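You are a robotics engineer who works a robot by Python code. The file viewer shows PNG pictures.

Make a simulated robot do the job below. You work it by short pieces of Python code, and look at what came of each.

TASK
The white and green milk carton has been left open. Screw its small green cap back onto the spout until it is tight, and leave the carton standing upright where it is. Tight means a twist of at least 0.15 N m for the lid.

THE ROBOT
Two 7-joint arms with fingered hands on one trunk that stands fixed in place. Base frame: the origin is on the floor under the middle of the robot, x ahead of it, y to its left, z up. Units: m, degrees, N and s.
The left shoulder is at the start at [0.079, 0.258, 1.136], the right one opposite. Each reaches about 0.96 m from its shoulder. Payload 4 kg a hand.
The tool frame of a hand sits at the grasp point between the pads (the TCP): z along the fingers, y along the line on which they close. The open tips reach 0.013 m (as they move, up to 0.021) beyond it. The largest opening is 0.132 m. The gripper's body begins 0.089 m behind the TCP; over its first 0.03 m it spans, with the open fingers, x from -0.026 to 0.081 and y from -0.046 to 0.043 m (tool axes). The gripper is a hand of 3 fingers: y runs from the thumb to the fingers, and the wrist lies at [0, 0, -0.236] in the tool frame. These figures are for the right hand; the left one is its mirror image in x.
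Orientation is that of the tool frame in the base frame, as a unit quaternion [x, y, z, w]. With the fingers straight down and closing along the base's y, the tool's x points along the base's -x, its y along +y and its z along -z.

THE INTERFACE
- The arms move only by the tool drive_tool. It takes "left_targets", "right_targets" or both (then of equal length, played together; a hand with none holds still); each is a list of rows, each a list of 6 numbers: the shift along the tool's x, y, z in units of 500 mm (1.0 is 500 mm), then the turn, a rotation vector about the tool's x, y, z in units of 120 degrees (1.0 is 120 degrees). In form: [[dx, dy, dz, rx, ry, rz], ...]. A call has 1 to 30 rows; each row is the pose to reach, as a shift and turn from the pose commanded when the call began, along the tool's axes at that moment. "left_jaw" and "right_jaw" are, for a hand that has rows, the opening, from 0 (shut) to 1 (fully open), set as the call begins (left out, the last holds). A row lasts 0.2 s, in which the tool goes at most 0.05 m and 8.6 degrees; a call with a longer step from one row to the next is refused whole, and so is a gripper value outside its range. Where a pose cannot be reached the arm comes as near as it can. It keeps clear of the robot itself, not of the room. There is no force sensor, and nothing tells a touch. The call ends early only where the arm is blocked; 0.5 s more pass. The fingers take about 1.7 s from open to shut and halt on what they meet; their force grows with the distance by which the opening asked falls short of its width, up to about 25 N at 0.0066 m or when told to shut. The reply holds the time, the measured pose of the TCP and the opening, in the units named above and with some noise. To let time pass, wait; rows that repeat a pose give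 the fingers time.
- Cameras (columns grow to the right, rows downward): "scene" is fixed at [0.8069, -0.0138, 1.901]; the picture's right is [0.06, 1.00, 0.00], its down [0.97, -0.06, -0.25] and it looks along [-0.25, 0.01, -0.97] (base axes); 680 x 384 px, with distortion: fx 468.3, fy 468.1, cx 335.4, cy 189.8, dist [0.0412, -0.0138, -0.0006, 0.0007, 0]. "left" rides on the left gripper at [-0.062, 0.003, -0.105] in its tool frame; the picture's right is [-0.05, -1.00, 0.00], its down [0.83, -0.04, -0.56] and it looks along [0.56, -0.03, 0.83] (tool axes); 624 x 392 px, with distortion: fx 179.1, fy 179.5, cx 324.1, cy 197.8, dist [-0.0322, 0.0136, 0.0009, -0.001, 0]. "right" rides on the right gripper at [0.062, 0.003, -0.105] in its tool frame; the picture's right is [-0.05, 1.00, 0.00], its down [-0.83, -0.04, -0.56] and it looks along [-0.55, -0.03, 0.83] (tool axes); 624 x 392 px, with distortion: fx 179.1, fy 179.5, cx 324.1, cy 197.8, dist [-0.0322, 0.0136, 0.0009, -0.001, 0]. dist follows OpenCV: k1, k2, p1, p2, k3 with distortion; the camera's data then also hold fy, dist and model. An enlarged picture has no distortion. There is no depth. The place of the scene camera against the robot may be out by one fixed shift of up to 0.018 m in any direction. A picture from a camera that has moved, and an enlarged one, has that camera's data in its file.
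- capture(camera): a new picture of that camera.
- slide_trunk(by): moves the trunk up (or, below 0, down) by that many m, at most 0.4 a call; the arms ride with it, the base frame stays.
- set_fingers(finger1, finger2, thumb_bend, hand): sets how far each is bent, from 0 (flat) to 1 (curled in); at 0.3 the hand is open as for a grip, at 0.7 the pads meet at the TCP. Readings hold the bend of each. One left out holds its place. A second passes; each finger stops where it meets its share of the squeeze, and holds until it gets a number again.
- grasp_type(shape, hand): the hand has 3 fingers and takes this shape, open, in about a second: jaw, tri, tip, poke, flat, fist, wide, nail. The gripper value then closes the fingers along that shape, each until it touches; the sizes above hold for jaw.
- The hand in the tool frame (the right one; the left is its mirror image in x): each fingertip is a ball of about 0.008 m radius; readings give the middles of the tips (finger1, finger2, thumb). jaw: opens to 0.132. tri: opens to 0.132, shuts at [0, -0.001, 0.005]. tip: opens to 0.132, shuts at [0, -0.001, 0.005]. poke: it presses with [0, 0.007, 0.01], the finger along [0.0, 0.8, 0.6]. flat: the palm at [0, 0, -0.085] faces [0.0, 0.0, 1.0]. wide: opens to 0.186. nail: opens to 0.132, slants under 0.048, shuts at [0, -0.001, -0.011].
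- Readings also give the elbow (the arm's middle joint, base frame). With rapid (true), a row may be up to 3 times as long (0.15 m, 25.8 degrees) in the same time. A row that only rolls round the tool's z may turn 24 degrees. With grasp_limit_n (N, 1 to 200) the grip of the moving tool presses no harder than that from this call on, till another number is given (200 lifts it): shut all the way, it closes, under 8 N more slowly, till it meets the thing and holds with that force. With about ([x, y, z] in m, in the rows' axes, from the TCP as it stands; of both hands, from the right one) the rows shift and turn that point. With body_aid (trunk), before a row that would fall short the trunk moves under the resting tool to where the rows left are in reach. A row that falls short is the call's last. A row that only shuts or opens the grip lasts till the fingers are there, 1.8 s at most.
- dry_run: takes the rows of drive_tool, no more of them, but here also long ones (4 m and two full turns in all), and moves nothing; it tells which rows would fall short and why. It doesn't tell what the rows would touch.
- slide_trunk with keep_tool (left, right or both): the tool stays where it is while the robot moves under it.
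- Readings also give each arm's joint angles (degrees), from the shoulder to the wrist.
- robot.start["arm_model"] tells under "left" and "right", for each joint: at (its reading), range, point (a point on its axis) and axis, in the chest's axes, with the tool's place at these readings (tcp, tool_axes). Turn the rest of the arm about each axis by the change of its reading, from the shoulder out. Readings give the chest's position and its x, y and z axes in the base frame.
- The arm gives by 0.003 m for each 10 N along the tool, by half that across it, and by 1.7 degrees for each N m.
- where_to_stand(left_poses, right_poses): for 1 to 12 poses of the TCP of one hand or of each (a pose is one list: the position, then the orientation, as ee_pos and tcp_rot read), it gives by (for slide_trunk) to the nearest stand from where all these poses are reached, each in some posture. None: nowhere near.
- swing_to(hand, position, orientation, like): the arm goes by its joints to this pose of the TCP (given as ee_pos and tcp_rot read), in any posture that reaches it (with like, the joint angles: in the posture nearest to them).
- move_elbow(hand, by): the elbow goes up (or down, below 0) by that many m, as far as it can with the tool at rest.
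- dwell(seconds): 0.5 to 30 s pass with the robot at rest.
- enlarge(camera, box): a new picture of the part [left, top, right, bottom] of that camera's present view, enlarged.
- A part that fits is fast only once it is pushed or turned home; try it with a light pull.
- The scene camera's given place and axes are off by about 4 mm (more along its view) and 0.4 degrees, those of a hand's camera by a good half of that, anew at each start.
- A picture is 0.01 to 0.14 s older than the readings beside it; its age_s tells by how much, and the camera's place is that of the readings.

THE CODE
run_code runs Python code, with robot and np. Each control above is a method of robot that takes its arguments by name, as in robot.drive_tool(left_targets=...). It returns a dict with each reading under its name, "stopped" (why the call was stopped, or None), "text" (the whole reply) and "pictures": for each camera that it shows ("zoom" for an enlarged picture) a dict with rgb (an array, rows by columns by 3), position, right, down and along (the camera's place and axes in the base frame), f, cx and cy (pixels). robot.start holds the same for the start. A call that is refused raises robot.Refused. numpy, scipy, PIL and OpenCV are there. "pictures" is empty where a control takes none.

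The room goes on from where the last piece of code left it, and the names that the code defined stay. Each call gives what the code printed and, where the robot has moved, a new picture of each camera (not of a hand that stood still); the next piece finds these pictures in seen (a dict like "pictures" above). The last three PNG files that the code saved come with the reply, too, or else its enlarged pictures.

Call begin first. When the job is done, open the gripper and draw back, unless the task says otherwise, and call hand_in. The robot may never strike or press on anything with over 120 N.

Request:
begin()

```text
The code runs in /workdir/runs/start0.
time: 0.0
left_ee_pos: [0.4549, 0.1835, 1.3224]
left_tcp_rot: [-0.001, 1.0, 0.0, -0.001]
left_gripper_width: 0.1317
left_shape: jaw
left_bend: [0.3, 0.3, 0.3]
left_fingertips: [[-0.0119, 0.0741, 0.0053], [0.0114, 0.0737, 0.005], [0.0004, -0.075, 0.0043]]
left_joint angles: [162.2, 36.1, -111.9, 77.8, -46.4, 115.2, -47.7]
left_elbow: [0.2354, 0.435, 1.3844]
right_ee_pos: [0.5289, -0.1985, 1.2327]
right_tcp_rot: [0.0, 1.0, 0.001, -0.002]
right_gripper_width: 0.1318
right_shape: jaw
right_bend: [0.3, 0.3, 0.3]
right_fingertips: [[0.0126, 0.0748, 0.0058], [-0.0124, 0.0742, 0.0053], [-0.0002, -0.0741, 0.0038]]
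right_joint angles: [138.5, 39.8, -92.8, 78.0, -65.6, 115.2, 133.1]
right_elbow: [0.3036, -0.4498, 1.3006]
trunk travel left (down, up): [-0.175, 0.287]
chest position: [0.0451, 0.0002, 1.1424]
chest axes: [[0.977, 0.0, -0.213], [0.0, 1.0, 0.0001], [0.213, -0.0001, 0.977]]
at 0 s; pictures: scene, right, left
```

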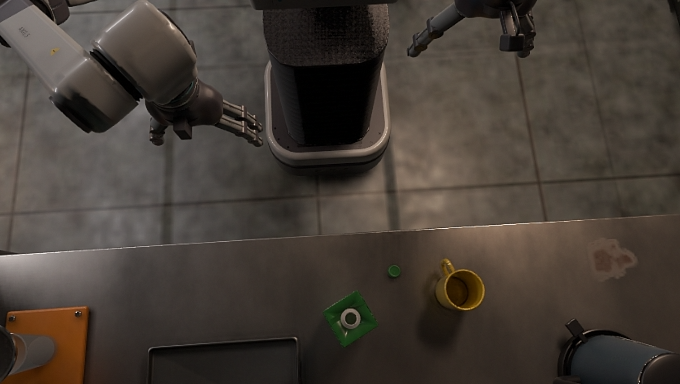

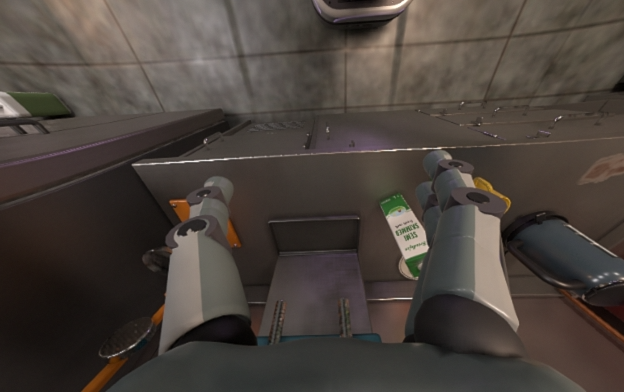

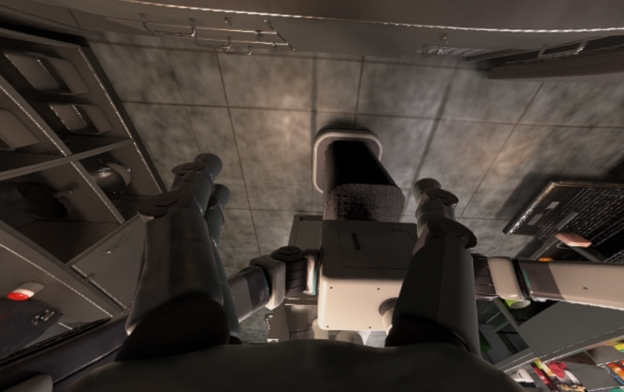

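```python
import json
print(robot.start.keys())
print(robot.start['arm_model'])
for k,p in robot.start['pictures'].items():
    print(k,{a:b for a,b in p.items() if a!='rgb'})
r=robot.enlarge(camera='scene',box=[300,240,500,370])
print(r['text'])
r=robot.enlarge(camera='right',box=[350,160,530,300])
```

```text
dict_keys(['stopped', 'text', 'time', 'left_ee_pos', 'left_tcp_rot', 'left_gripper_width', 'left_shape', 'left_bend', 'left_fingertips', 'left_joint angles', 'left_elbow', 'right_ee_pos', 'right_tcp_rot', 'right_gripper_width', 'right_shape', 'right_bend', 'right_fingertips', 'right_joint angles', 'right_elbow', 'trunk travel left (down, up)', 'chest position', 'chest axes', 'pictures', 'arm_model'])
{'left': {'at': [162.16, 36.08, -111.94, 77.83, -46.44, 115.23, -47.71], 'range': [[-66.0, 170.0], [-23.0, 147.0], [-147.0, 147.0], [2.0, 144.0], [-164.0, 164.0], [-115.0, 115.0], [-172.0, 172.0]], 'point': [[0.0348, 0.1847, 0.0001], [0.0348, 0.2583, 0.0001], [0.0597, 0.3183, 0.0786], [0.1342, 0.4347, 0.2746], [0.2051, 0.3853, 0.3625], [0.3044, 0.183, 0.4951], [0.3163, 0.183, 0.4414]], 'axis': [[0.0, -1.0, 0.0001], [-0.9533, 0.0, 0.3022], [-0.2442, -0.589, -0.7704], [0.8177, 0.3019, -0.4901], [-0.561, 0.6086, -0.5611], [0.6569, 0.7398, 0.1457], [-0.2166, 0.0001, 0.9763]], 'slides': [False, False, False, False, False, False, False], 'tcp': [0.3556, 0.183, 0.2644], 'tool_axes': [[-0.9763, -0.0001, -0.2166], [0.0, 1.0, -0.0001], [0.2166, -0.0001, -0.9763]]}, 'right': {'at': [138.49, 39.82, -92.76, 77.98, -65.58, 115.25, 133.08], 'range': [[-66.0, 170.0], [-23.0, 147.0], [-147.0, 147.0], [2.0, 144.0], [-164.0, 164.0], [-115.0, 115.0], [-172.0, 172.0]], 'point': [[0.0348, -0.1845, 0.0001], [0.0348, -0.2581, 0.0002], [0.0864, -0.3233, 0.059], [0.2213, -0.4514, 0.2104], [0.2998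, -0.4026, 0.2919], [0.3966, -0.1987, 0.424], [0.4085, -0.1987, 0.3703]], 'axis': [[0.0, -1.0, 0.0001], [0.7517, -0.0001, -0.6595], [0.5065, -0.6403, 0.5774], [-0.7305, 0.037, 0.6819], [0.5534, 0.6171, 0.5594], [-0.6663, 0.731, -0.1472], [0.216, 0.0002, -0.9764]], 'slides': [False, False, False, False, False, False, False], 'tcp': [0.4476, -0.1987, 0.1932], 'tool_axes': [[-0.9764, 0.0008, -0.216], [0.0007, 1.0, 0.0004], [0.216, 0.0002, -0.9764]]}}
scene {'position': array([ 0.8069, -0.0138,  1.901 ]), 'right': array([0.0569, 0.9984, 0.    ]), 'down': array([ 0.9669, -0.0551, -0.2492]), 'along': array([-0.2488,  0.0142, -0.9685]), 'f': 468.3, 'cx': 335.4, 'cy': 189.8, 'fy': 468.1, 'dist': array([ 0.0412, -0.0138, -0.0006,  0.0007,  0.    ]), 'model': 'radial', 'age_s': 0.022}
right {'position': array([ 0.4664, -0.1962,  1.3383]), 'right': array([5.400e-02, 9.985e-01, 3.000e-04]), 'down': array([ 0.8323, -0.0452,  0.5526]), 'along': array([ 0.5518, -0.0296, -0.8334]), 'f': 179.1, 'cx': 324.1, 'cy': 197.8, 'fy': 179.5, 'dist': array([-0.0322,  0.0136,  0.0009, -0.001 ,  0.    ]), 'model': 'radial', 'age_s': 0.021}
left {'position': array([0.5179, 0.1846, 1.4276]), 'right': array([ 5.070e-02, -9.987e-01,  1.000e-04]), 'down': array([-0.8302, -0.0421,  0.5559]), 'along': array([-0.5552, -0.0282, -0.8313]), 'f': 179.1, 'cx': 324.1, 'cy': 197.8, 'fy': 179.5, 'dist': array([-0.0322,  0.0136,  0.0009, -0.001 ,  0.    ]), 'model': 'radial', 'age_s': 0.029}
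2.98 times; it has an f, cx and cy of its own
at 0 s; pictures: 002_zoom.png, 003_zoom.png
```

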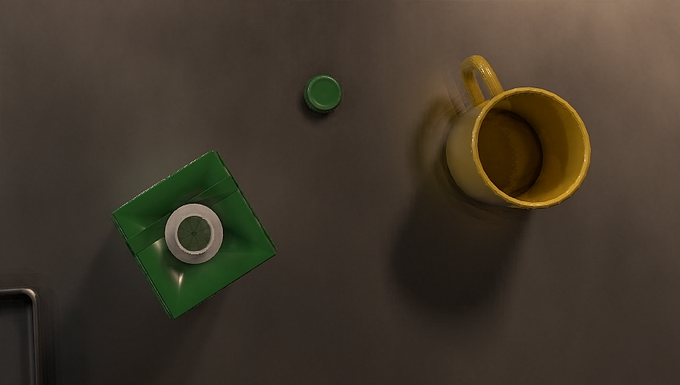

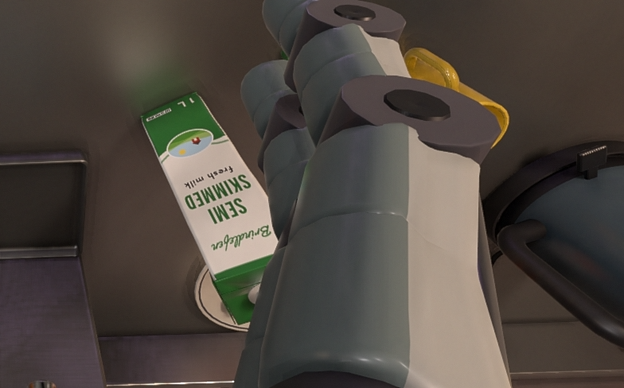

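```python
import cv2
from scipy.spatial.transform import Rotation as Rot
from PIL import Image
def K(p): return np.array([[p['f'],0,p['cx']],[0,p.get('fy',p['f']),p['cy']],[0,0,1.]])
def D(p):
    d=p.get('dist',None)
    return np.zeros(5) if d is None else np.array(d,float)
def RC(p): return np.array([p['right'],p['down'],p['along']],float).T
def ray(p,u,v):
    n=cv2.undistortPoints(np.array([[[u,v]]],float),K(p),D(p))[0,0]
    d=RC(p)@np.array([n[0],n[1],1.]); return np.array(p['position'],float),d/np.linalg.norm(d)
def onz(p,u,v,z):
    o,d=ray(p,u,v); return o+d*(z-o[2])/d[2]
def proj(p,X):
    X=np.atleast_2d(np.array(X,float)); c=(X-np.array(p['position']))@RC(p)
    return cv2.projectPoints(c,np.zeros(3),np.zeros(3),K(p),D(p))[0][:,0]
def tri(rays):
    A=np.zeros((3,3));b=np.zeros(3)
    for o,d in rays:
        M=np.eye(3)-np.outer(d,d);A+=M;b+=M@o
    X=np.linalg.solve(A,b)
    return X,[float(np.linalg.norm((np.eye(3)-np.outer(d,d))@(X-o))) for o,d in rays]
S0=robot.start['pictures']
z1=robot.enlarge(camera='scene',box=[310,250,423,360])['pictures']['zoom']
print({a:b for a,b in z1.items() if a!='rgb'}, z1['rgb'].shape)
z2=robot.enlarge(camera='right',box=[370,180,470,290])['pictures']['zoom']
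print({a:b for a,b in z2.items() if a!='rgb'}, z2['rgb'].shape)
# counter front edge
for z in [0.75,0.8,0.85,0.9,0.95]:
    print(z,onz(S0['scene'],340,234,z),onz(S0['scene'],100,250,z),onz(S0['right'],312,152,z),onz(S0['right'],134,162,z))
```

```text
{'position': array([ 0.8069, -0.0138,  1.901 ]), 'right': array([0.0569, 0.9984, 0.    ]), 'down': array([ 0.9669, -0.0551, -0.2492]), 'along': array([-0.2488,  0.0142, -0.9685]), 'f': 1647.3, 'cx': 230.9, 'cy': -211.6, 'age_s': 0.022} (385, 680, 3)
{'position': array([ 0.4664, -0.1962,  1.3383]), 'right': array([5.400e-02, 9.985e-01, 3.000e-04]), 'down': array([ 0.8323, -0.0452,  0.5526]), 'along': array([ 0.5518, -0.0296, -0.8334]), 'f': 621.9, 'cx': -26.7, 'cy': 63.0, 'age_s': 0.021} (388, 624, 3)
0.75 [0.62478419 0.00800861 0.75      ] [ 0.62995899 -0.5780366   0.75      ] [ 0.66869102 -0.2478561   0.75      ] [ 0.66760788 -0.87842667  0.75      ]
0.8 [0.63269539 0.00706123 0.8       ] [ 0.63764539 -0.55352589  0.8       ] [ 0.65149818 -0.24346582  0.8       ] [ 0.65050709 -0.82044378  0.8       ]
0.85 [0.64060659 0.00611385 0.85      ] [ 0.6453318  -0.52901518  0.85      ] [ 0.63430533 -0.23907553  0.85      ] [ 0.6334063  -0.76246089  0.85      ]
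0.9 [0.64851779 0.00516648 0.9       ] [ 0.6530182  -0.50450447  0.9       ] [ 0.61711249 -0.23468524  0.9       ] [ 0.61630552 -0.704478    0.9       ]
0.95 [0.65642899 0.0042191  0.95      ] [ 0.6607046  -0.47999375  0.95      ] [ 0.59991964 -0.23029496  0.95      ] [ 0.59920473 -0.64649511  0.95      ]
at 0 s; pictures: 004_zoom.png, 005_zoom.png
```

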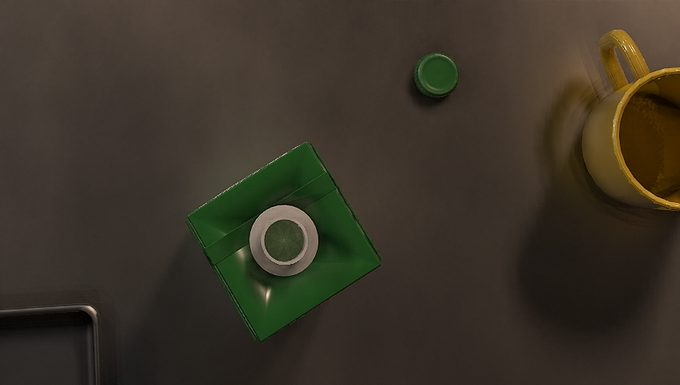

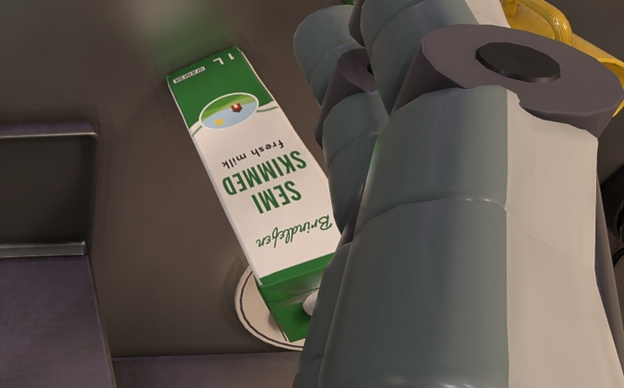

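```python
X,e=tri([ray(z1,187,217),ray(z2,257,282)]);print(X,e)
zt=X[2]
for uv in [(187,217),(309,141),(382,263),(259,341),(284,241)]: print(onz(z1,*uv,zt))
for z in [0.82,0.84]:
    print('bottom',onz(z2,166,75,z),onz(z2,237,46,z))
    print('cap',onz(z1,436,74,z+0.012))
def quat(R): return list(map(float,Rot.from_matrix(R).as_quat()))
def Rdown(yaw):
    return Rot.from_euler('z',yaw,degrees=True).as_matrix()@np.array([[-1,0,0],[0,1,0],[0,0,-1.]]).T
for hand in ['left','right']:
  for P in [[0.82,0.02,1.06],[0.82,0.02,1.12],[0.72,0.12,0.84]]:
    for yaw in [0,180]:
        r=robot.where_to_stand(**{hand+'_poses':[P+quat(Rdown(yaw))]})
        print(hand,P,yaw,r['text'])
```

```text
[ 0.80795413 -0.0349915   1.08737625] [0.00014993111367535316, 0.00014993111367535638]
[ 0.80788807 -0.03485686  1.08737625]
[0.77573538 0.0258055  1.08737625]
[0.83426645 0.05651488 1.08737625]
[ 0.86607951 -0.00394214  1.08737625]
[0.82156644 0.01071469 1.08737625]
bottom [ 0.83471727 -0.02046887  0.82      ] [0.80360038 0.04513129 0.82      ]
cap [0.72862506 0.1224576  0.832     ]
bottom [ 0.82050476 -0.02724992  0.84      ] [0.7905886  0.03581887 0.84      ]
cap [0.73008951 0.11990834 0.852     ]
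left [0.82, 0.02, 1.06] 0 by: None
left [0.82, 0.02, 1.06] 180 by: None
left [0.82, 0.02, 1.12] 0 by: None
left [0.82, 0.02, 1.12] 180 by: None
left [0.72, 0.12, 0.84] 0 by: -0.1
left [0.72, 0.12, 0.84] 180 by: -0.1
right [0.82, 0.02, 1.06] 0 by: None
right [0.82, 0.02, 1.06] 180 by: None
right [0.82, 0.02, 1.12] 0 by: None
right [0.82, 0.02, 1.12] 180 by: None
right [0.72, 0.12, 0.84] 0 by: None
right [0.72, 0.12, 0.84] 180 by: None
at 0 s; pictures: scene
```

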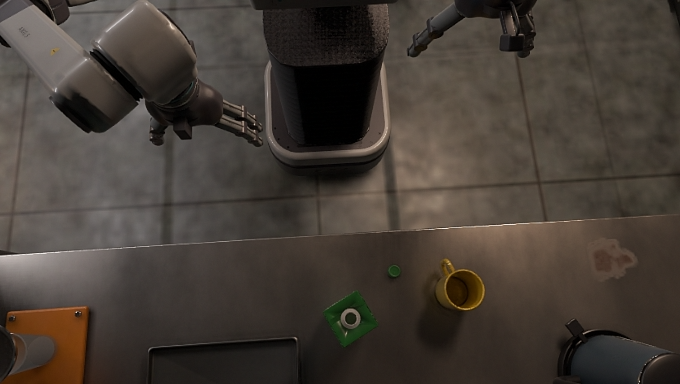

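```python
def Rz(a): return Rot.from_euler('z',a,degrees=True).as_matrix()
def Rtilt(tilt,az,yaw):
    # tool z leans towards azimuth az by tilt
    ax=np.array([np.sin(np.radians(az)),-np.cos(np.radians(az)),0])
    return Rot.from_rotvec(ax*np.radians(tilt)).as_matrix()@Rdown(yaw)
print(Rtilt(20,0,0)[:,2])
for hand,az in [('left',-20),('right',22)]:
  for z in [1.11,1.14]:
    for t in [3,6,9,12,15,20,25,30]:
        r=robot.where_to_stand(**{hand+'_poses':[[0.822,0.011,z]+quat(Rtilt(t,az,az+(180 if hand=='left' else 0)))]})
        print(hand,z,t,r['text'])
```

```text
[ 0.34202014  0.         -0.93969262]
left 1.11 3 by: None
left 1.11 6 by: None
left 1.11 9 by: None
left 1.11 12 by: None
left 1.11 15 by: None
left 1.11 20 by: None
left 1.11 25 by: None
left 1.11 30 by: 0.0
left 1.14 3 by: None
left 1.14 6 by: None
left 1.14 9 by: None
left 1.14 12 by: None
left 1.14 15 by: None
left 1.14 20 by: None
left 1.14 25 by: None
left 1.14 30 by: None
right 1.11 3 by: None
right 1.11 6 by: None
right 1.11 9 by: None
right 1.11 12 by: None
right 1.11 15 by: None
right 1.11 20 by: None
right 1.11 25 by: None
right 1.11 30 by: None
right 1.14 3 by: None
right 1.14 6 by: None
right 1.14 9 by: None
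right 1.14 12 by: None
right 1.14 15 by: None
right 1.14 20 by: None
right 1.14 25 by: None
right 1.14 30 by: None
at 0 s; pictures: scene
```

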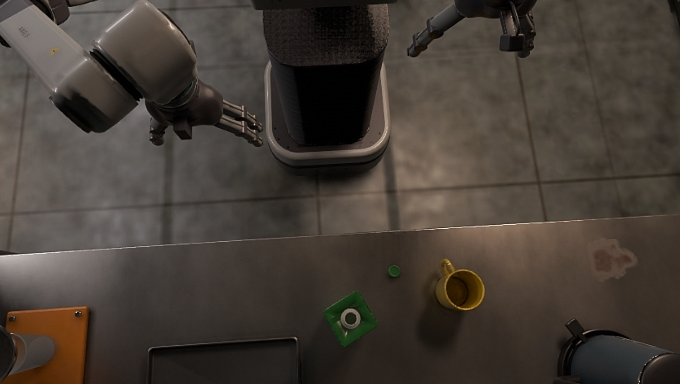

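```python
last=robot.start
def pose(r,h): return np.array(r[h+'_ee_pos'],float),Rot.from_quat(r[h+'_tcp_rot']).as_matrix()
cmd={h:pose(last,h) for h in ['left','right']}
def upd(r):
    global last
    last=r; return r
def show(h=None,r=None):
    r=r or last
    for hh in ([h] if h else ['left','right']):
        print(hh,r[hh+'_ee_pos'],r[hh+'_tcp_rot'],'w',r[hh+'_gripper_width'],'bend',r[hh+'_bend'],'\n   tips',r[hh+'_fingertips'],'\n   q',r[hh+'_joint angles'],'elbow',r[hh+'_elbow'])
    print('t',r['time'],'stopped',r['stopped'])
Z=[0,0,0,0,0,0]
for sh in ['tip','tri','nail']:
    upd(robot.grasp_type(shape=sh,hand='left'))
    print(sh,last['left_fingertips'],last['left_bend'])
    for j in [0.4,0.2]:
        upd(robot.drive_tool(left_targets=[Z],left_jaw=j))
        print(sh,j,last['left_gripper_width'],last['left_fingertips'],last['left_bend'])
    Image.fromarray(last['pictures']['left']['rgb']).save(f'sh_{sh}.png')
print(last['text'])
```

```text
tip [[-0.0119, 0.0741, 0.0053], [0.0114, 0.0737, 0.005], [0.0004, -0.075, 0.0043]] [0.3, 0.3, 0.3]
tip 0.4 0.0519 [[-0.0117, 0.034, 0.005], [0.0112, 0.0337, 0.0045], [-0.0001, -0.0362, 0.0051]] [0.54, 0.54, 0.54]
tip 0.2 0.0225 [[-0.0127, 0.0168, 0.0048], [0.0121, 0.0157, 0.0037], [-0.0005, -0.0143, 0.0018]] [0.66, 0.66, 0.65]
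Traceback (most recent call last):
  File "code5", line 20, in <module>
    Image.fromarray(last['pictures']['left']['rgb']).save(f'sh_{sh}.png')
                    ~~~~~~~~~~~~~~~~^^^^^^^^
KeyError: 'left'
at 5 s; pictures: scene, left
```

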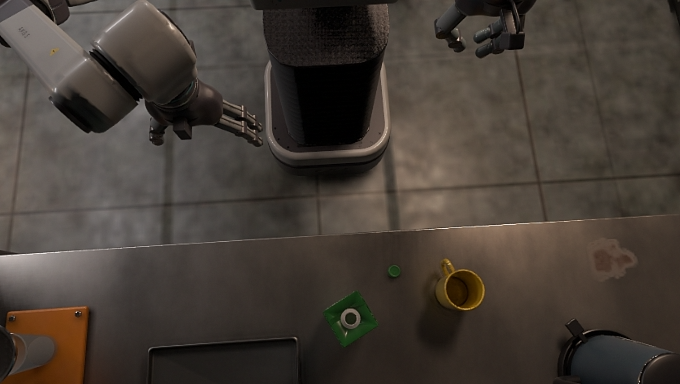

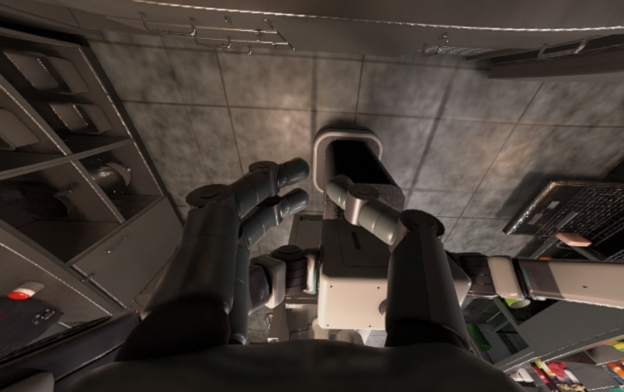

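```python
def shoulder(r,h='left'):
    c=np.array(r['chest position']);A=np.array(r['chest axes']).T
    return c+A@np.array([0.0348,0.2583 if h=='left' else -0.2581,0])
print(shoulder(last))
TR=[]
for by in [-0.06,-0.06,-0.055]:
    upd(robot.slide_trunk(by=by))
    TR.append((last['trunk travel left (down, up)'],last['chest position'],last['chest axes']))
    print(last['stopped'],TR[-1],shoulder(last),last['left_ee_pos'],last['right_ee_pos'])
```

```text
[0.0790996  0.2585     1.13501343]
None ([-0.115, 0.347], [0.0759, 0.0007, 1.0753], [[0.9529, 0.0001, -0.3033], [-0.0001, 1.0, 0.0002], [0.3033, -0.0001, 0.9529]]) [0.10903509 0.25900348 1.06479682] [0.466, 0.1831, 1.2515] [0.5285, -0.1996, 1.175]
None ([-0.055, 0.407], [0.1104, 0.0005, 1.0024], [[0.9131, 0.0001, -0.4077], [0.0, 1.0, 0.0001], [0.4077, -0.0001, 0.9131]]) [0.14217588 0.25880348 0.98823787] [0.5153, 0.1818, 1.1351] [0.5265, -0.1984, 1.1165]
None ([0.0, 0.462], [0.1483, -0.0004, 0.9267], [[0.8553, 0.0001, -0.5181], [0.0, 1.0, 0.0001], [0.5181, -0.0001, 0.8553]]) [0.17806444 0.25790348 0.90869595] [0.561, 0.1818, 1.0173] [0.5439, -0.2, 1.0397]
at 9 s; pictures: scene, right, left
```

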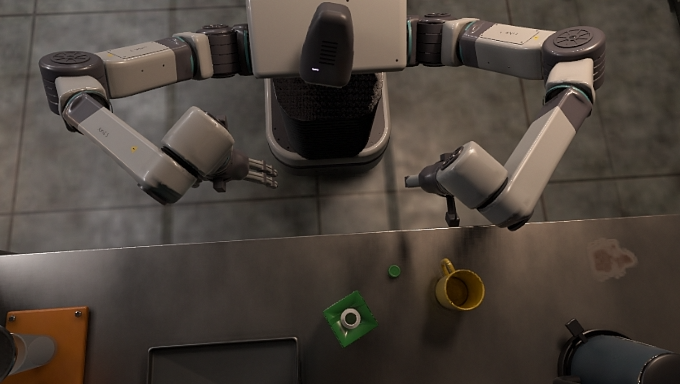

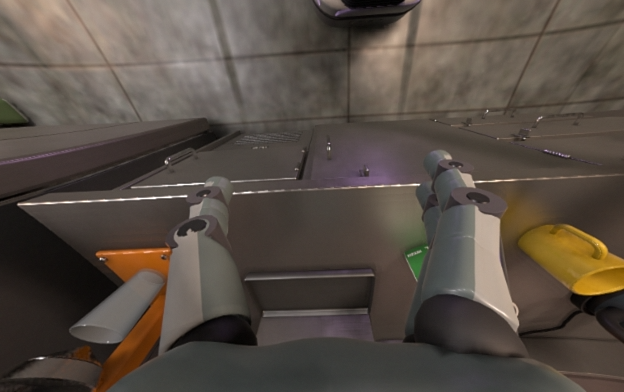

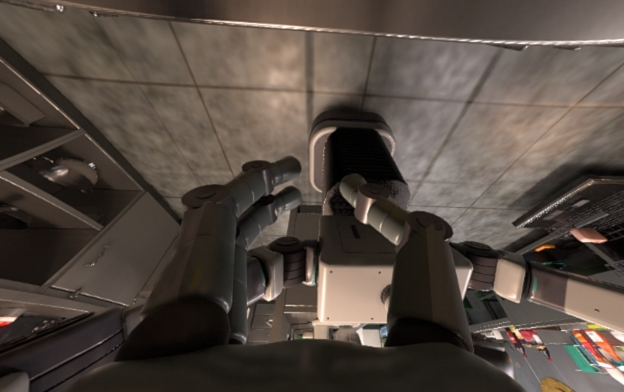

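```python
upd(robot.slide_trunk(by=0.115)); show(); print(shoulder(last))
AM=robot.start['arm_model']
def chest(r): return np.array(r['chest position']),np.array(r['chest axes']).T
def fk(h,q,ch=None,pts=False):
    m=AM[h]; c,A=ch or chest(last)
    R=np.eye(3);t=np.zeros(3);P=[]
    for i in range(7):
        a=np.array(m['axis'][i]);a=a/np.linalg.norm(a);p=np.array(m['point'][i])
        P.append(c+A@(R@p+t))
        Ri=Rot.from_rotvec(a*np.radians(q[i]-m['at'][i])).as_matrix()
        t=R@(p-Ri@p)+t;R=R@Ri
    X=c+A@(R@np.array(m['tcp'])+t);Rt=A@R@np.array(m['tool_axes']).T
    return (X,Rt,np.array(P)) if pts else (X,Rt)
for h in ['left','right']:
    print(fk(h,last[h+'_joint angles'])[0],last[h+'_ee_pos'])
from scipy.optimize import least_squares
def ik(h,X,R,q0,ch=None,margin=2):
    lo,hi=np.array(AM[h]['range']).T; lo=lo+margin;hi=hi-margin
    q0=np.clip(q0,lo+1e-3,hi-1e-3)
    def f(q):
        x,r=fk(h,q,ch)
        return np.r_[(x-X)*1000,np.degrees(Rot.from_matrix(R.T@r).as_rotvec())*4,(q-q0)*0.003]
    s=least_squares(f,q0,bounds=(lo,hi),max_nfev=60)
    e=f(s.x);return s.x,np.linalg.norm(e[:3]),np.linalg.norm(e[3:6])/4
FP=[]
for b in [0.4,0.5,0.6,0.7,0.8,0.9,1.0]:
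    upd(robot.set_fingers(finger1=b,finger2=0.3,thumb_bend=0.3,hand='left'))
    print(b,last['left_bend'],last['left_fingertips'][0])
upd(robot.set_fingers(finger1=0.3,finger2=0.3,thumb_bend=0.3,hand='left'))
for b in [0.4,0.5,0.6,0.7,0.8,0.9,1.0]:
    upd(robot.set_fingers(thumb_bend=b,hand='left'))
    print(b,last['left_bend'],last['left_fingertips'][2])
upd(robot.grasp_type(shape='jaw',hand='left'))
```

```text
left [0.5664, 0.1808, 1.1253] [-0.001, 0.993, -0.004, -0.121] w 0.0258 bend [0.62, 0.62, 0.62] 
   tips [[-0.0118, 0.0212, 0.0045], [0.012, 0.0206, 0.0054], [-0.0001, -0.0218, 0.004]] 
   q [146.5, 33.6, -108.4, 70.9, -52.0, 115.0, -51.0] elbow [0.3494, 0.4209, 1.242]
right [0.5489, -0.1989, 1.1464] [0.001, 1.0, 0.0, -0.023] w 0.1318 bend [0.3, 0.3, 0.3] 
   tips [[0.0126, 0.0748, 0.0058], [-0.0124, 0.0742, 0.0053], [-0.0002, -0.0741, 0.0038]] 
   q [144.4, 40.9, -94.4, 80.5, -63.0, 115.2, 134.6] elbow [0.3322, -0.4579, 1.2231]
t 10.8 stopped None
[0.11148436 0.2593     1.06073783]
[0.56156668 0.18346148 1.12784821] [0.5664, 0.1808, 1.1253]
[ 0.54235106 -0.19720768  1.15021328] [0.5489, -0.1989, 1.1464]
0.4 [0.4, 0.36, 0.37] [-0.0119, 0.0571, 0.0057]
0.5 [0.5, 0.3, 0.31] [-0.0117, 0.0425, 0.0064]
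0.6 [0.6, 0.3, 0.31] [-0.0122, 0.0251, 0.0048]
0.7 [0.7, 0.3, 0.31] [-0.0115, 0.0083, 0.0054]
0.8 [0.8, 0.3, 0.31] [-0.0121, -0.0081, -0.0077]
0.9 [0.9, 0.3, 0.31] [-0.0125, -0.0181, -0.026]
1.0 [1.0, 0.3, 0.29] [-0.0122, -0.0219, -0.0429]
0.4 [0.47, 0.3, 0.4] [0.0005, -0.0584, 0.0037]
0.5 [0.32, 0.3, 0.45] [-0.0003, -0.0403, 0.0045]
0.6 [0.3, 0.3, 0.6] [-0.0006, -0.0234, 0.0025]
0.7 [0.3, 0.3, 0.71] [-0.0003, -0.0092, 0.0037]
0.8 [0.3, 0.3, 0.79] [0.0001, 0.007, -0.0064]
0.9 [0.3, 0.3, 0.89] [0.0003, 0.02, -0.0192]
1.0 [0.3, 0.3, 1.0] [-0.0003, 0.0277, -0.0361]
at 28 s; pictures: scene, right, left
```

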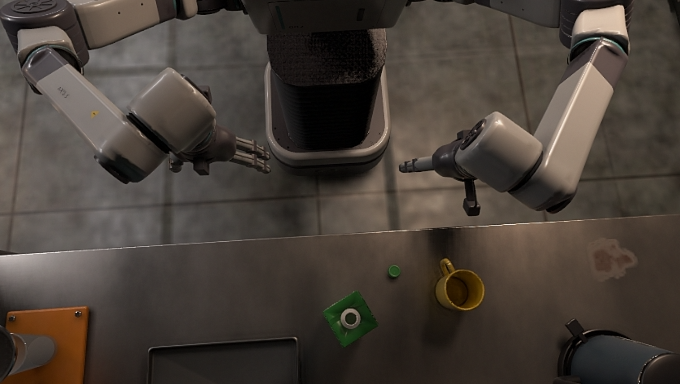

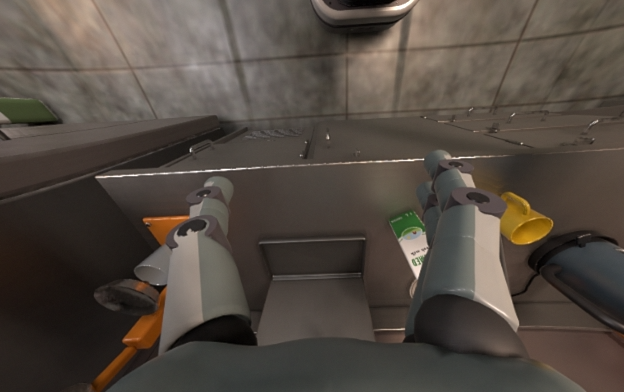

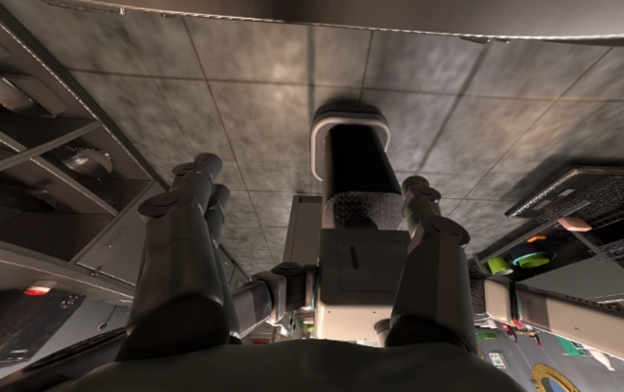

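```python
def sync(h=None):
    for hh in ([h] if h else ['left','right']): cmd[hh]=pose(last,hh)
sync()
def rows_for(h,poses):
    X0,R0=cmd[h]
    return [list(map(float,np.r_[R0.T@(X-X0)/0.5,np.degrees(Rot.from_matrix(R0.T@R).as_rotvec())/120])) for X,R in poses]
def interp(A,B,step=0.025,astep=6,nmin=1):
    (X0,R0),(X1,R1)=A,B
    rv=Rot.from_matrix(R0.T@R1).as_rotvec()
    n=max(nmin,int(np.ceil(max(np.linalg.norm(X1-X0)/step,np.degrees(np.linalg.norm(rv))/astep))))
    return [(X0+(X1-X0)*i/n,R0@Rot.from_rotvec(rv*i/n).as_matrix()) for i in range(1,n+1)]
def err(h):
    X,R=pose(last,h);Xc,Rc=cmd[h]
    return (X-Xc)*1000,np.degrees(Rot.from_matrix(R@Rc.T).as_rotvec())
def play(h,poses,jaw=None,quiet=False,**kw):
    for i in range(0,len(poses),24):
        ch=poses[i:i+24]
        a={h+'_targets':rows_for(h,ch)}
        if jaw is not None and i==0: a[h+'_jaw']=jaw
        upd(robot.drive_tool(**a,**kw))
        cmd[h]=ch[-1]
        e=err(h)
        if last['stopped'] or np.linalg.norm(e[0])>8:
            print('!! stopped',last['stopped'],np.round(e,2));print(last['text'][:600]); sync(h); return False
    if not quiet: print(h,'at',last[h+'_ee_pos'],'err',np.round(e[0],1),np.round(e[1],2),'w',last[h+'_gripper_width'],'q',last[h+'_joint angles'])
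    return True
def go(h,X=None,R=None,jaw=None,step=0.025,astep=6,**kw):
    X=cmd[h][0] if X is None else np.array(X,float); R=cmd[h][1] if R is None else R
    return play(h,interp(cmd[h],(X,R),step,astep),jaw,**kw)
def dry(h,poses):
    return robot.dry_run(**{h+'_targets':rows_for(h,poses)})['text']
X0,R0=cmd['left']
Xa=np.array([0.56,0.17,1.14])
go('left',Xa,Rtilt(35,-15,-15))
ps=[(Xa,Rtilt(35,-15,-15+a)) for a in np.arange(12,181,12)]
play('left',ps[:8]);play('left',ps[8:])
show('left')
```

```text
left at [0.5575, 0.1696, 1.1401] err [-2.5 -0.4  0.1] [-0.15  0.16  0.24] w 0.1316 q [152.8, 56.0, -96.2, 109.0, -78.0, 83.9, -49.6]
left at [0.5593, 0.1691, 1.1392] err [-0.7 -0.9 -0.8] [-0.08  0.3   0.46] w 0.1316 q [151.0, 55.9, -94.8, 109.0, -78.9, 84.4, 46.7]
left at [0.5588, 0.1708, 1.1408] err [-1.2  0.8  0.8] [0.1  0.38 0.32] w 0.1316 q [151.4, 55.8, -94.9, 108.7, -78.7, 84.5, 130.3]
left [0.5588, 0.1708, 1.1408] [0.947, -0.122, 0.295, 0.038] w 0.1316 bend [0.3, 0.3, 0.3] 
   tips [[-0.0124, 0.0738, 0.0058], [0.0118, 0.0737, 0.0047], [-0.0006, -0.0753, 0.0038]] 
   q [151.4, 55.8, -94.9, 108.7, -78.7, 84.5, 130.3] elbow [0.2662, 0.5227, 1.2094]
t 34.1 stopped None
at 34 s; pictures: scene, left
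```

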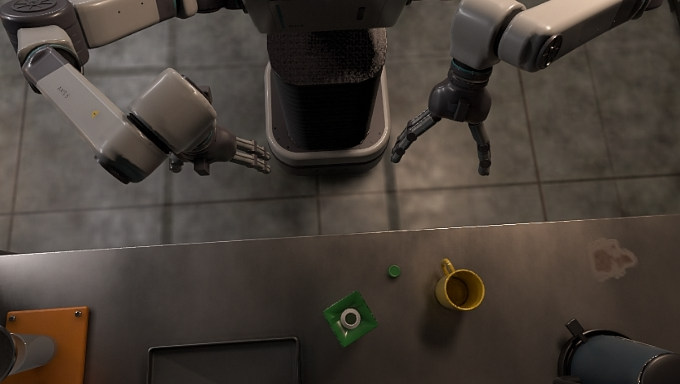

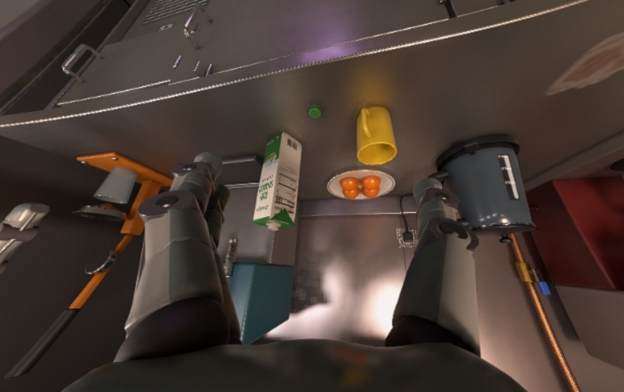

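```python
cnt=[0]
def zoom(cam,X,half=40,save=True,marks=None,flip=None):
    p=robot.capture(camera=cam)['pictures'][cam]
    u,v=proj(p,X)[0]; H,W=p['rgb'].shape[:2]
    hv=half*H/W
    box=[int(max(0,u-half)),int(max(0,v-hv)),int(min(W,u+half)),int(min(H,v+hv))]
    z=robot.enlarge(camera=cam,box=box)['pictures']['zoom']
    if flip is None: flip=(cam!='scene' and z['down'][2]>0)
    if flip:
        h,w=z['rgb'].shape[:2]
        z=dict(z,rgb=np.ascontiguousarray(z['rgb'][::-1,::-1]),right=-np.array(z['right']),down=-np.array(z['down']),cx=w-1-z['cx'],cy=h-1-z['cy'])
    if save: sv(z,marks)
    return z
def sv(z,marks=None,gamma=0.75):
    im=(255*(z['rgb']/255.)**gamma).astype(np.uint8).copy()
    if marks is not None:
        for u,v in proj(z,marks): cv2.circle(im,(int(round(u)),int(round(v))),1,(255,0,0),-1)
    cnt[0]+=1; Image.fromarray(im).save(f'v{cnt[0]:03d}.png')
SP=np.array([0.822,0.011,1.10]);CAP=np.array([0.731,0.118,0.865])
a0=zoom('left',CAP,52); 
go('left',[0.75,0.055,1.135],Rtilt(45,-25,155))
a1=zoom('left',SP,60)
a2=zoom('scene',SP,57)
```

```text
left at [0.7484, 0.0578, 1.1328] err [-1.6  2.8 -2.2] [-0.02 -0.04 -0.01] w 0.1316 q [137.4, 33.1, -95.8, 79.0, -84.9, 63.4, 114.4]
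at 37 s; pictures: scene, left, v001.png, v002.png, v003.png
```

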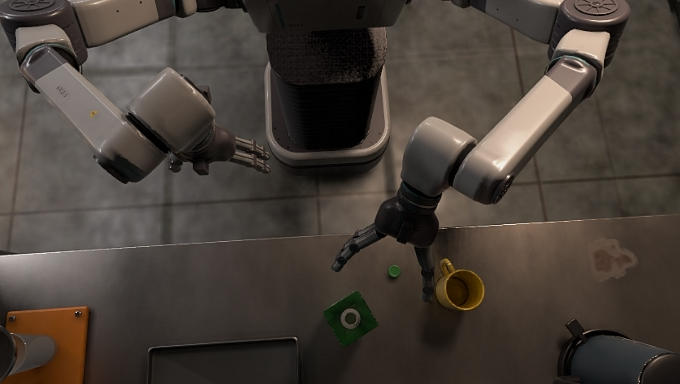

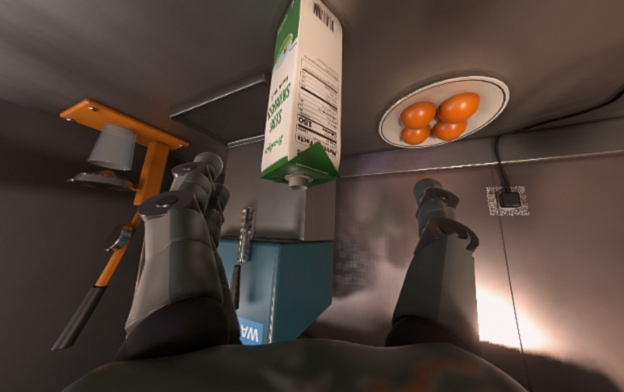

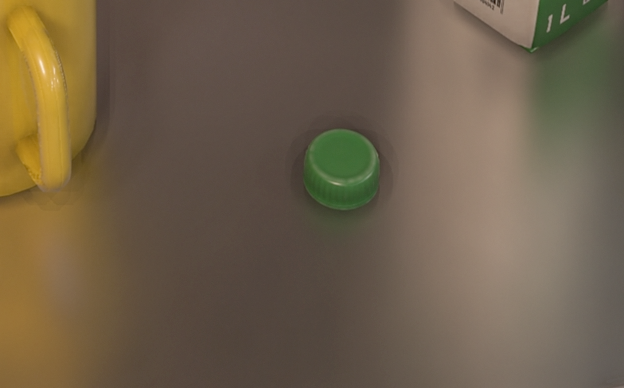

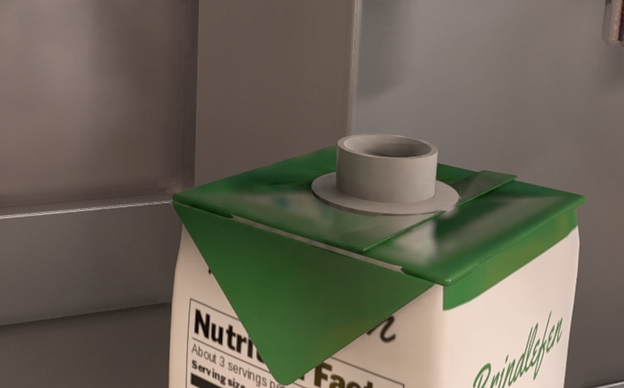

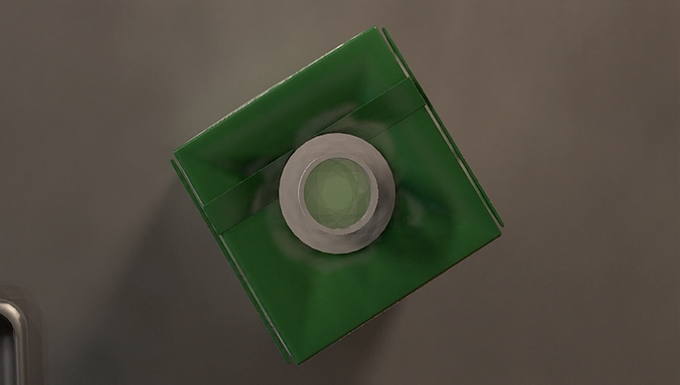

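```python
def size(p,X,px): return px*np.dot(np.array(X)-p['position'],p['along'])/p['f']
X,e=tri([ray(a1,387,146),ray(a2,338,196)]);print('spout top',X,e,size(a1,X,101),size(a2,X,79))
X,e=tri([ray(a1,385,193),ray(a2,337,193)]);print('flange',X,e,size(a1,X,147),size(a2,X,118))
X,e=tri([ray(a0,342,155),ray(z1,436,73)]);print('cap top',X,e,size(a0,X,76),size(z1,X,44))
for ua,ub in [((443,283),(380,26)),((584,198),(172,154)),((173,198),(503,228))]:
    print(tri([ray(a1,*ua),ray(a2,*ub)]))
for z in [0.85,0.855,0.86,0.865]:
    print(z,onz(a0,531,51,z),onz(z2,237,46,z),onz(z2,166,75,z),'capfront',onz(a0,342,210,z))
print(tri([ray(a0,531,51),ray(z2,237,46)]))
```

```text
spout top [0.81734391 0.00349506 1.11163873] [0.007821912344705256, 0.00782191234470534] 0.022765398018916378 0.021567267084233326
flange [0.81670127 0.00359561 1.10085598] [0.007839290345928498, 0.007839290345928467] 0.033372312998754504 0.03266262746314083
cap top [0.72980694 0.11141746 0.88290456] [0.004978826792821796, 0.004978826792821784] 0.02780686097987747 0.02689692714049283
(array([0.7717452 , 0.01881388, 1.09954927]), [0.007981757588732355, 0.007981757588732385])
(array([ 0.80240502, -0.04060114,  1.10018734]), [0.007979096968943226, 0.007979096968943136])
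(array([0.83041269, 0.04870546, 1.09930982]), [0.007106862826014865, 0.007106862826014833])
0.85 [ 0.79815065 -0.00373354  0.85      ] [0.7840827  0.03116266 0.85      ] [ 0.8133985  -0.03064045  0.85      ] capfront [0.7318128  0.10409195 0.85      ]
0.855 [ 7.93068996e-01 -7.80707000e-04  8.55000000e-01] [0.78082976 0.02883456 0.855     ] [ 0.80984537 -0.03233572  0.855     ] capfront [0.72770699 0.10545865 0.855     ]
0.86 [0.78798735 0.00217213 0.86      ] [0.77757681 0.02650645 0.86      ] [ 0.80629225 -0.03403098  0.86      ] capfront [0.72360119 0.10682534 0.86      ]
0.865 [0.78290569 0.00512496 0.865     ] [0.77432387 0.02417835 0.865     ] [ 0.80273912 -0.03572625  0.865     ] capfront [0.71949538 0.10819204 0.865     ]
(array([0.76323645, 0.0160372 , 0.88335187]), [0.0007437269268144915, 0.0007437269268144391])
at 37 s; pictures: none, as the robot has not moved
```

```python
SP=np.array([0.815,-0.003,1.108])
def u_(az): return np.array([np.cos(np.radians(az)),np.sin(np.radians(az)),0])
go('left',SP-0.06*u_(-70)+[0,0,0.045],Rtilt(40,-70,110))
upd(robot.dwell(seconds=0.5)); b1=zoom('left',SP,60)
go('left',SP-0.06*u_(-25)+[0,0,0.06],Rtilt(40,-25,155))
go('left',SP-0.06*u_(15)+[0,0,0.045],Rtilt(40,15,195))
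upd(robot.dwell(seconds=0.5)); b2=zoom('left',SP,60)
go('left',SP-0.06*u_(-25)+[0,0,0.10],Rtilt(28,-25,155))
upd(robot.dwell(seconds=0.5)); b3=zoom('left',SP,60)
```

```text
left at [0.7924, 0.0536, 1.1494] err [-2.1  0.2 -3.6] [ 0.17  0.13 -0.18] w 0.1316 q [125.5, 17.3, -83.4, 35.1, -59.5, 84.2, 42.8]
left at [0.7595, 0.0222, 1.1683] err [-1.1 -0.2  0.3] [0.06 0.33 0.03] w 0.1316 q [140.5, 22.2, -96.9, 63.9, -77.6, 70.4, 109.2]
left at [0.7555, -0.0182, 1.1507] err [-1.5  0.3 -2.3] [-0.23  0.21  0.34] w 0.1316 q [146.3, 1.6, -106.7, 51.3, -86.0, 83.9, 151.6]
left at [0.759, 0.0227, 1.206] err [-1.6  0.3 -2. ] [ 0.04  0.49 -0.02] w 0.1316 q [141.2, 9.0, -94.4, 38.3, -72.5, 88.7, 97.1]
at 47 s; pictures: scene, left, v004.png, v005.png, v006.png
```

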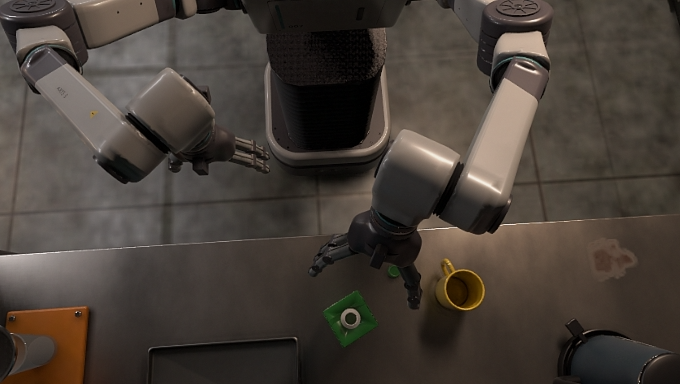

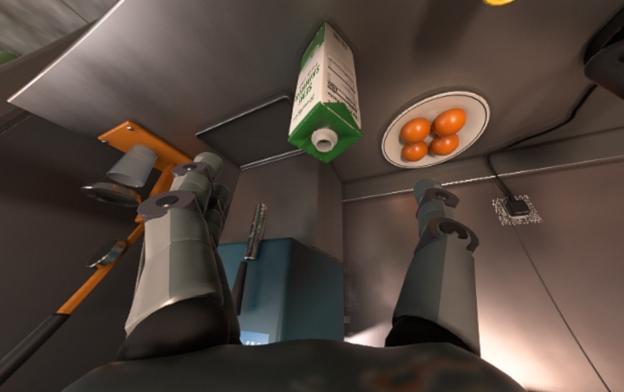

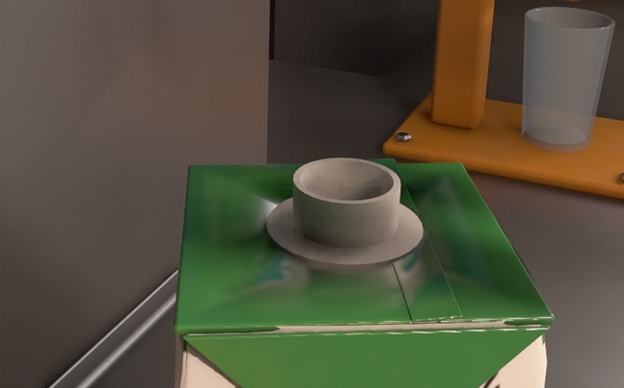

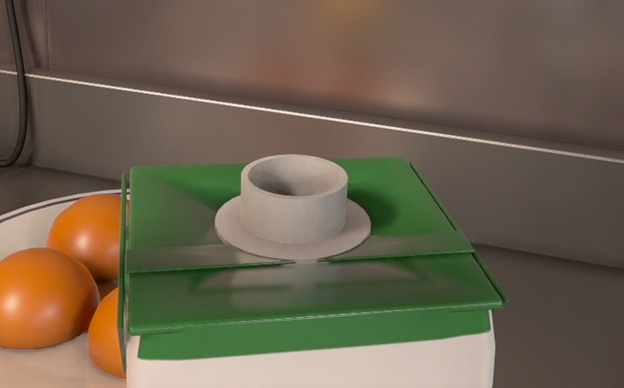

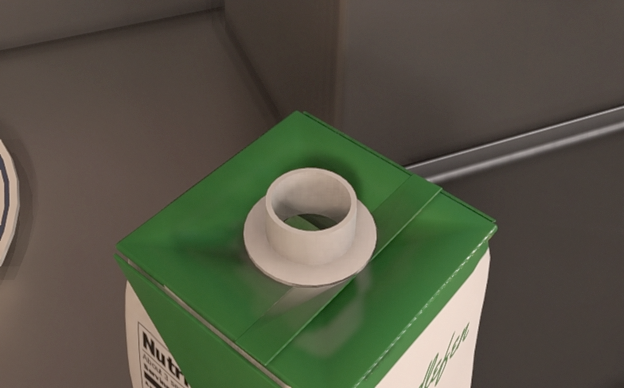

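```python
X,e=tri([ray(a1,387,146),ray(b1,347,180),ray(b2,294.5,176),ray(b3,311,200)]);print('spout top',X,np.round(e,4),size(a1,X,101),size(b1,X,107),size(b2,X,107),size(b3,X,92));SPT=X
X,e=tri([ray(a1,385,193),ray(b1,345,229),ray(b2,293,224),ray(b3,310.5,235)]);print('flange',X,np.round(e,4),size(b1,X,156));FL=X
C=[]
for obs in [[(a1,584,198),(b1,462,164),(b2,505,302),(b3,496,226)],[(a1,443,283),(b1,552,320),(b2,129,330)],[(a1,173,198),(b1,175,326),(b2,129,168),(b3,117,247)],[(b1,188,166),(b2,408,157),(b3,298,111)]]:
    X,e=tri([ray(*o) for o in obs]);print(X,np.round(e,4));C.append(X)
C=np.array(C);print(C.mean(0),[np.linalg.norm(C[i]-C[i-1]) for i in range(4)])
print('scene offset',SPT-onz(a2,338,196,SPT[2]))
CAP=np.array([0.725,0.107,0.878])
go('left',[0.68,0.08,1.15],Rtilt(28,-10,170))
go('left',[0.67,0.10,0.99],Rtilt(15,-10,170))
upd(robot.dwell(seconds=0.5)); c1=zoom('left',CAP,52)
```

```text
spout top [ 8.07385545e-01 -7.62073261e-04  1.11293183e+00] [0.0011 0.001  0.0013 0.0006] 0.02193867989125566 0.02188407555595366 0.021378347360196875 0.021702384190400933
flange [ 8.07142700e-01 -7.65341954e-04  1.10213561e+00] [0.001  0.001  0.0015 0.0008] 0.032419312037837
[ 0.79328353 -0.04460391  1.10186226] [0.0013 0.0014 0.0017 0.0007]
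[0.76362369 0.0132495  1.10116914] [0.0014 0.0017 0.0017]
[0.82118797 0.04344125 1.10112591] [0.0009 0.0005 0.0013 0.0009]
[ 0.85218603 -0.0157082   1.10104419] [0.0003 0.0013 0.0012]
[ 8.07570306e-01 -9.05339872e-04  1.10130037e+00] [np.float64(0.06561353430491891), np.float64(0.06501695460405833), np.float64(0.06500146135137458), np.float64(0.06677981837065206)]
scene offset [-0.01414022 -0.01081876  0.        ]
left at [0.6783, 0.0807, 1.1502] err [-1.7  0.7  0.2] [-0.27  0.51 -0.12] w 0.1316 q [146.0, 28.6, -99.0, 75.8, -76.3, 85.3, 127.2]
left at [0.6672, 0.0989, 0.9894] err [-2.8 -1.1 -0.6] [-0.28  0.15 -0.1 ] w 0.1316 q [135.3, 32.3, -104.4, 83.2, -76.4, 81.8, 129.0]
at 51 s; pictures: scene, left, v007.png
```

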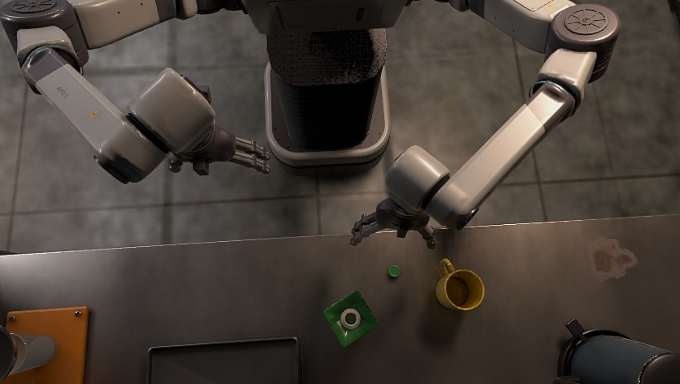

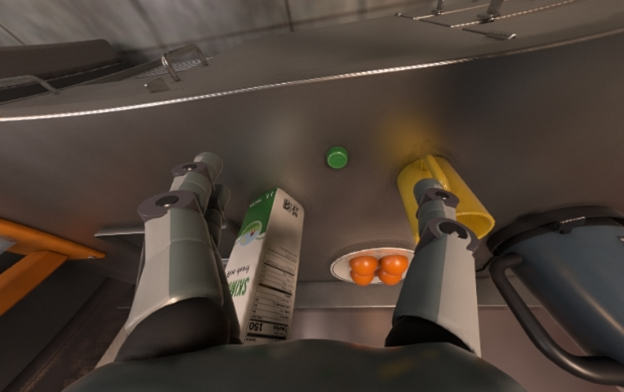

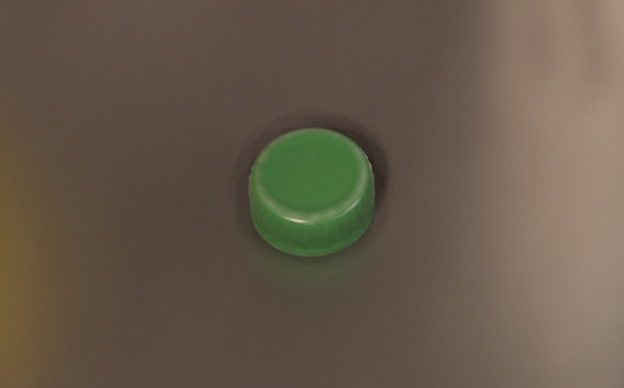

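```python
CAP=np.array([0.717,0.107,0.878])
go('left',[0.675,0.085,0.925],Rtilt(25,25,205),jaw=0.5)
upd(robot.dwell(seconds=0.5)); c2=zoom('left',CAP,52)
go('left',[0.685,0.125,0.925],Rtilt(30,-35,145))
upd(robot.dwell(seconds=0.5)); c3=zoom('left',CAP,52)
```

```text
left at [0.6719, 0.0837, 0.9247] err [-3.1 -1.3 -0.3] [-0.09  0.01 -0.05] w 0.0654 q [155.4, 10.9, -140.2, 88.0, -63.0, 59.2, 170.4]
left at [0.6836, 0.1261, 0.9246] err [-1.4  1.1 -0.4] [0.07 0.33 0.04] w 0.0655 q [138.6, 44.4, -119.7, 96.1, -75.1, 51.8, 101.9]
at 57 s; pictures: scene, left, v008.png, v009.png
```

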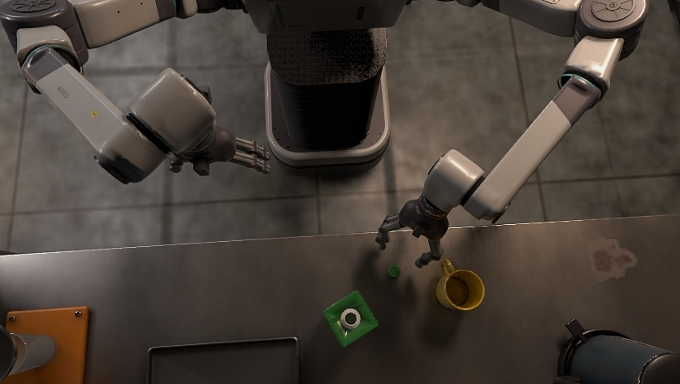

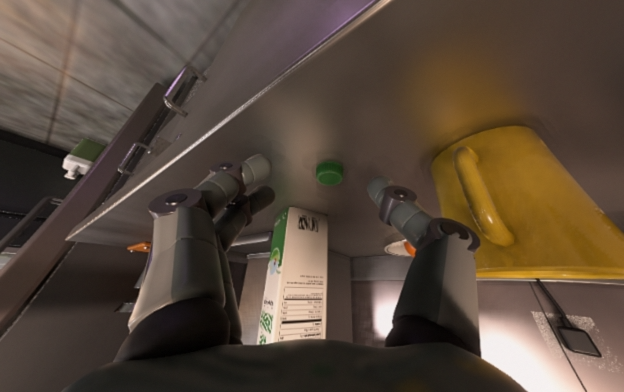

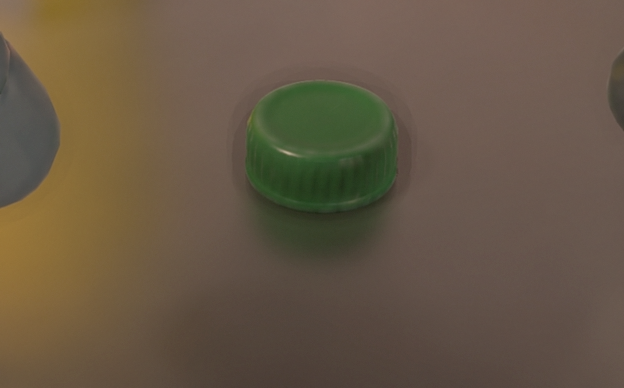

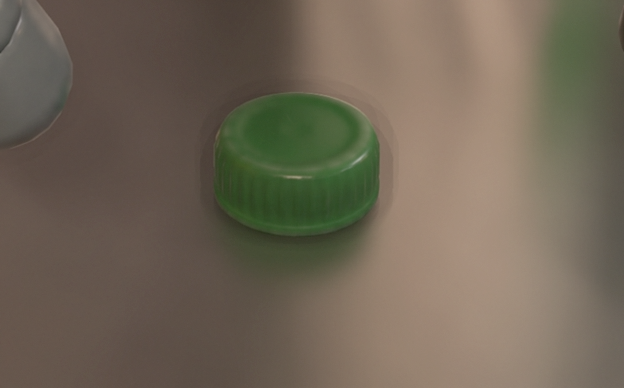

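```python
X,e=tri([ray(c1,311,172),ray(c2,322,116),ray(c3,297,130)]);print('cap top',X,np.round(e,4),size(c1,X,127),size(c2,X,153),size(c3,X,167));CT=X
for p,uv in [(c1,(311,257)),(c2,(322,212)),(c3,(297,236))]:
    for z in [0.866,0.868,0.870,0.872]:
        print(z,np.round(np.linalg.norm(onz(p,*uv,z)[:2]-CT[:2]),4),end='; ')
    print()
print('scene',onz(z1,436,73,CT[2])+[-0.0141,-0.0108,0])
def circ(c,r,n=36,R=np.eye(3)): 
    a=np.linspace(0,2*np.pi,n,endpoint=False);return np.array(c)+np.c_[r*np.cos(a),r*np.sin(a),0*a]@R.T
sv(c3,np.r_[circ(CT,0.012),circ(CT-[0,0,0.012],0.013)])
sv(c2,np.r_[circ(CT,0.012),circ(CT-[0,0,0.012],0.013)])
```

```text
cap top [0.72061924 0.10710483 0.88931072] [0.0003 0.0018 0.0016] 0.027150504389263492 0.026569853118051913 0.027291215786500306
0.866 0.0061; 0.868 0.0074; 0.87 0.0086; 0.872 0.0099; 
0.866 0.0055; 0.868 0.0031; 0.87 0.0011; 0.872 0.0023; 
0.866 0.0007; 0.868 0.0029; 0.87 0.0054; 0.872 0.0079; 
scene [0.71812338 0.10440536 0.88931072]
at 57 s; pictures: v010.png, v011.png
```

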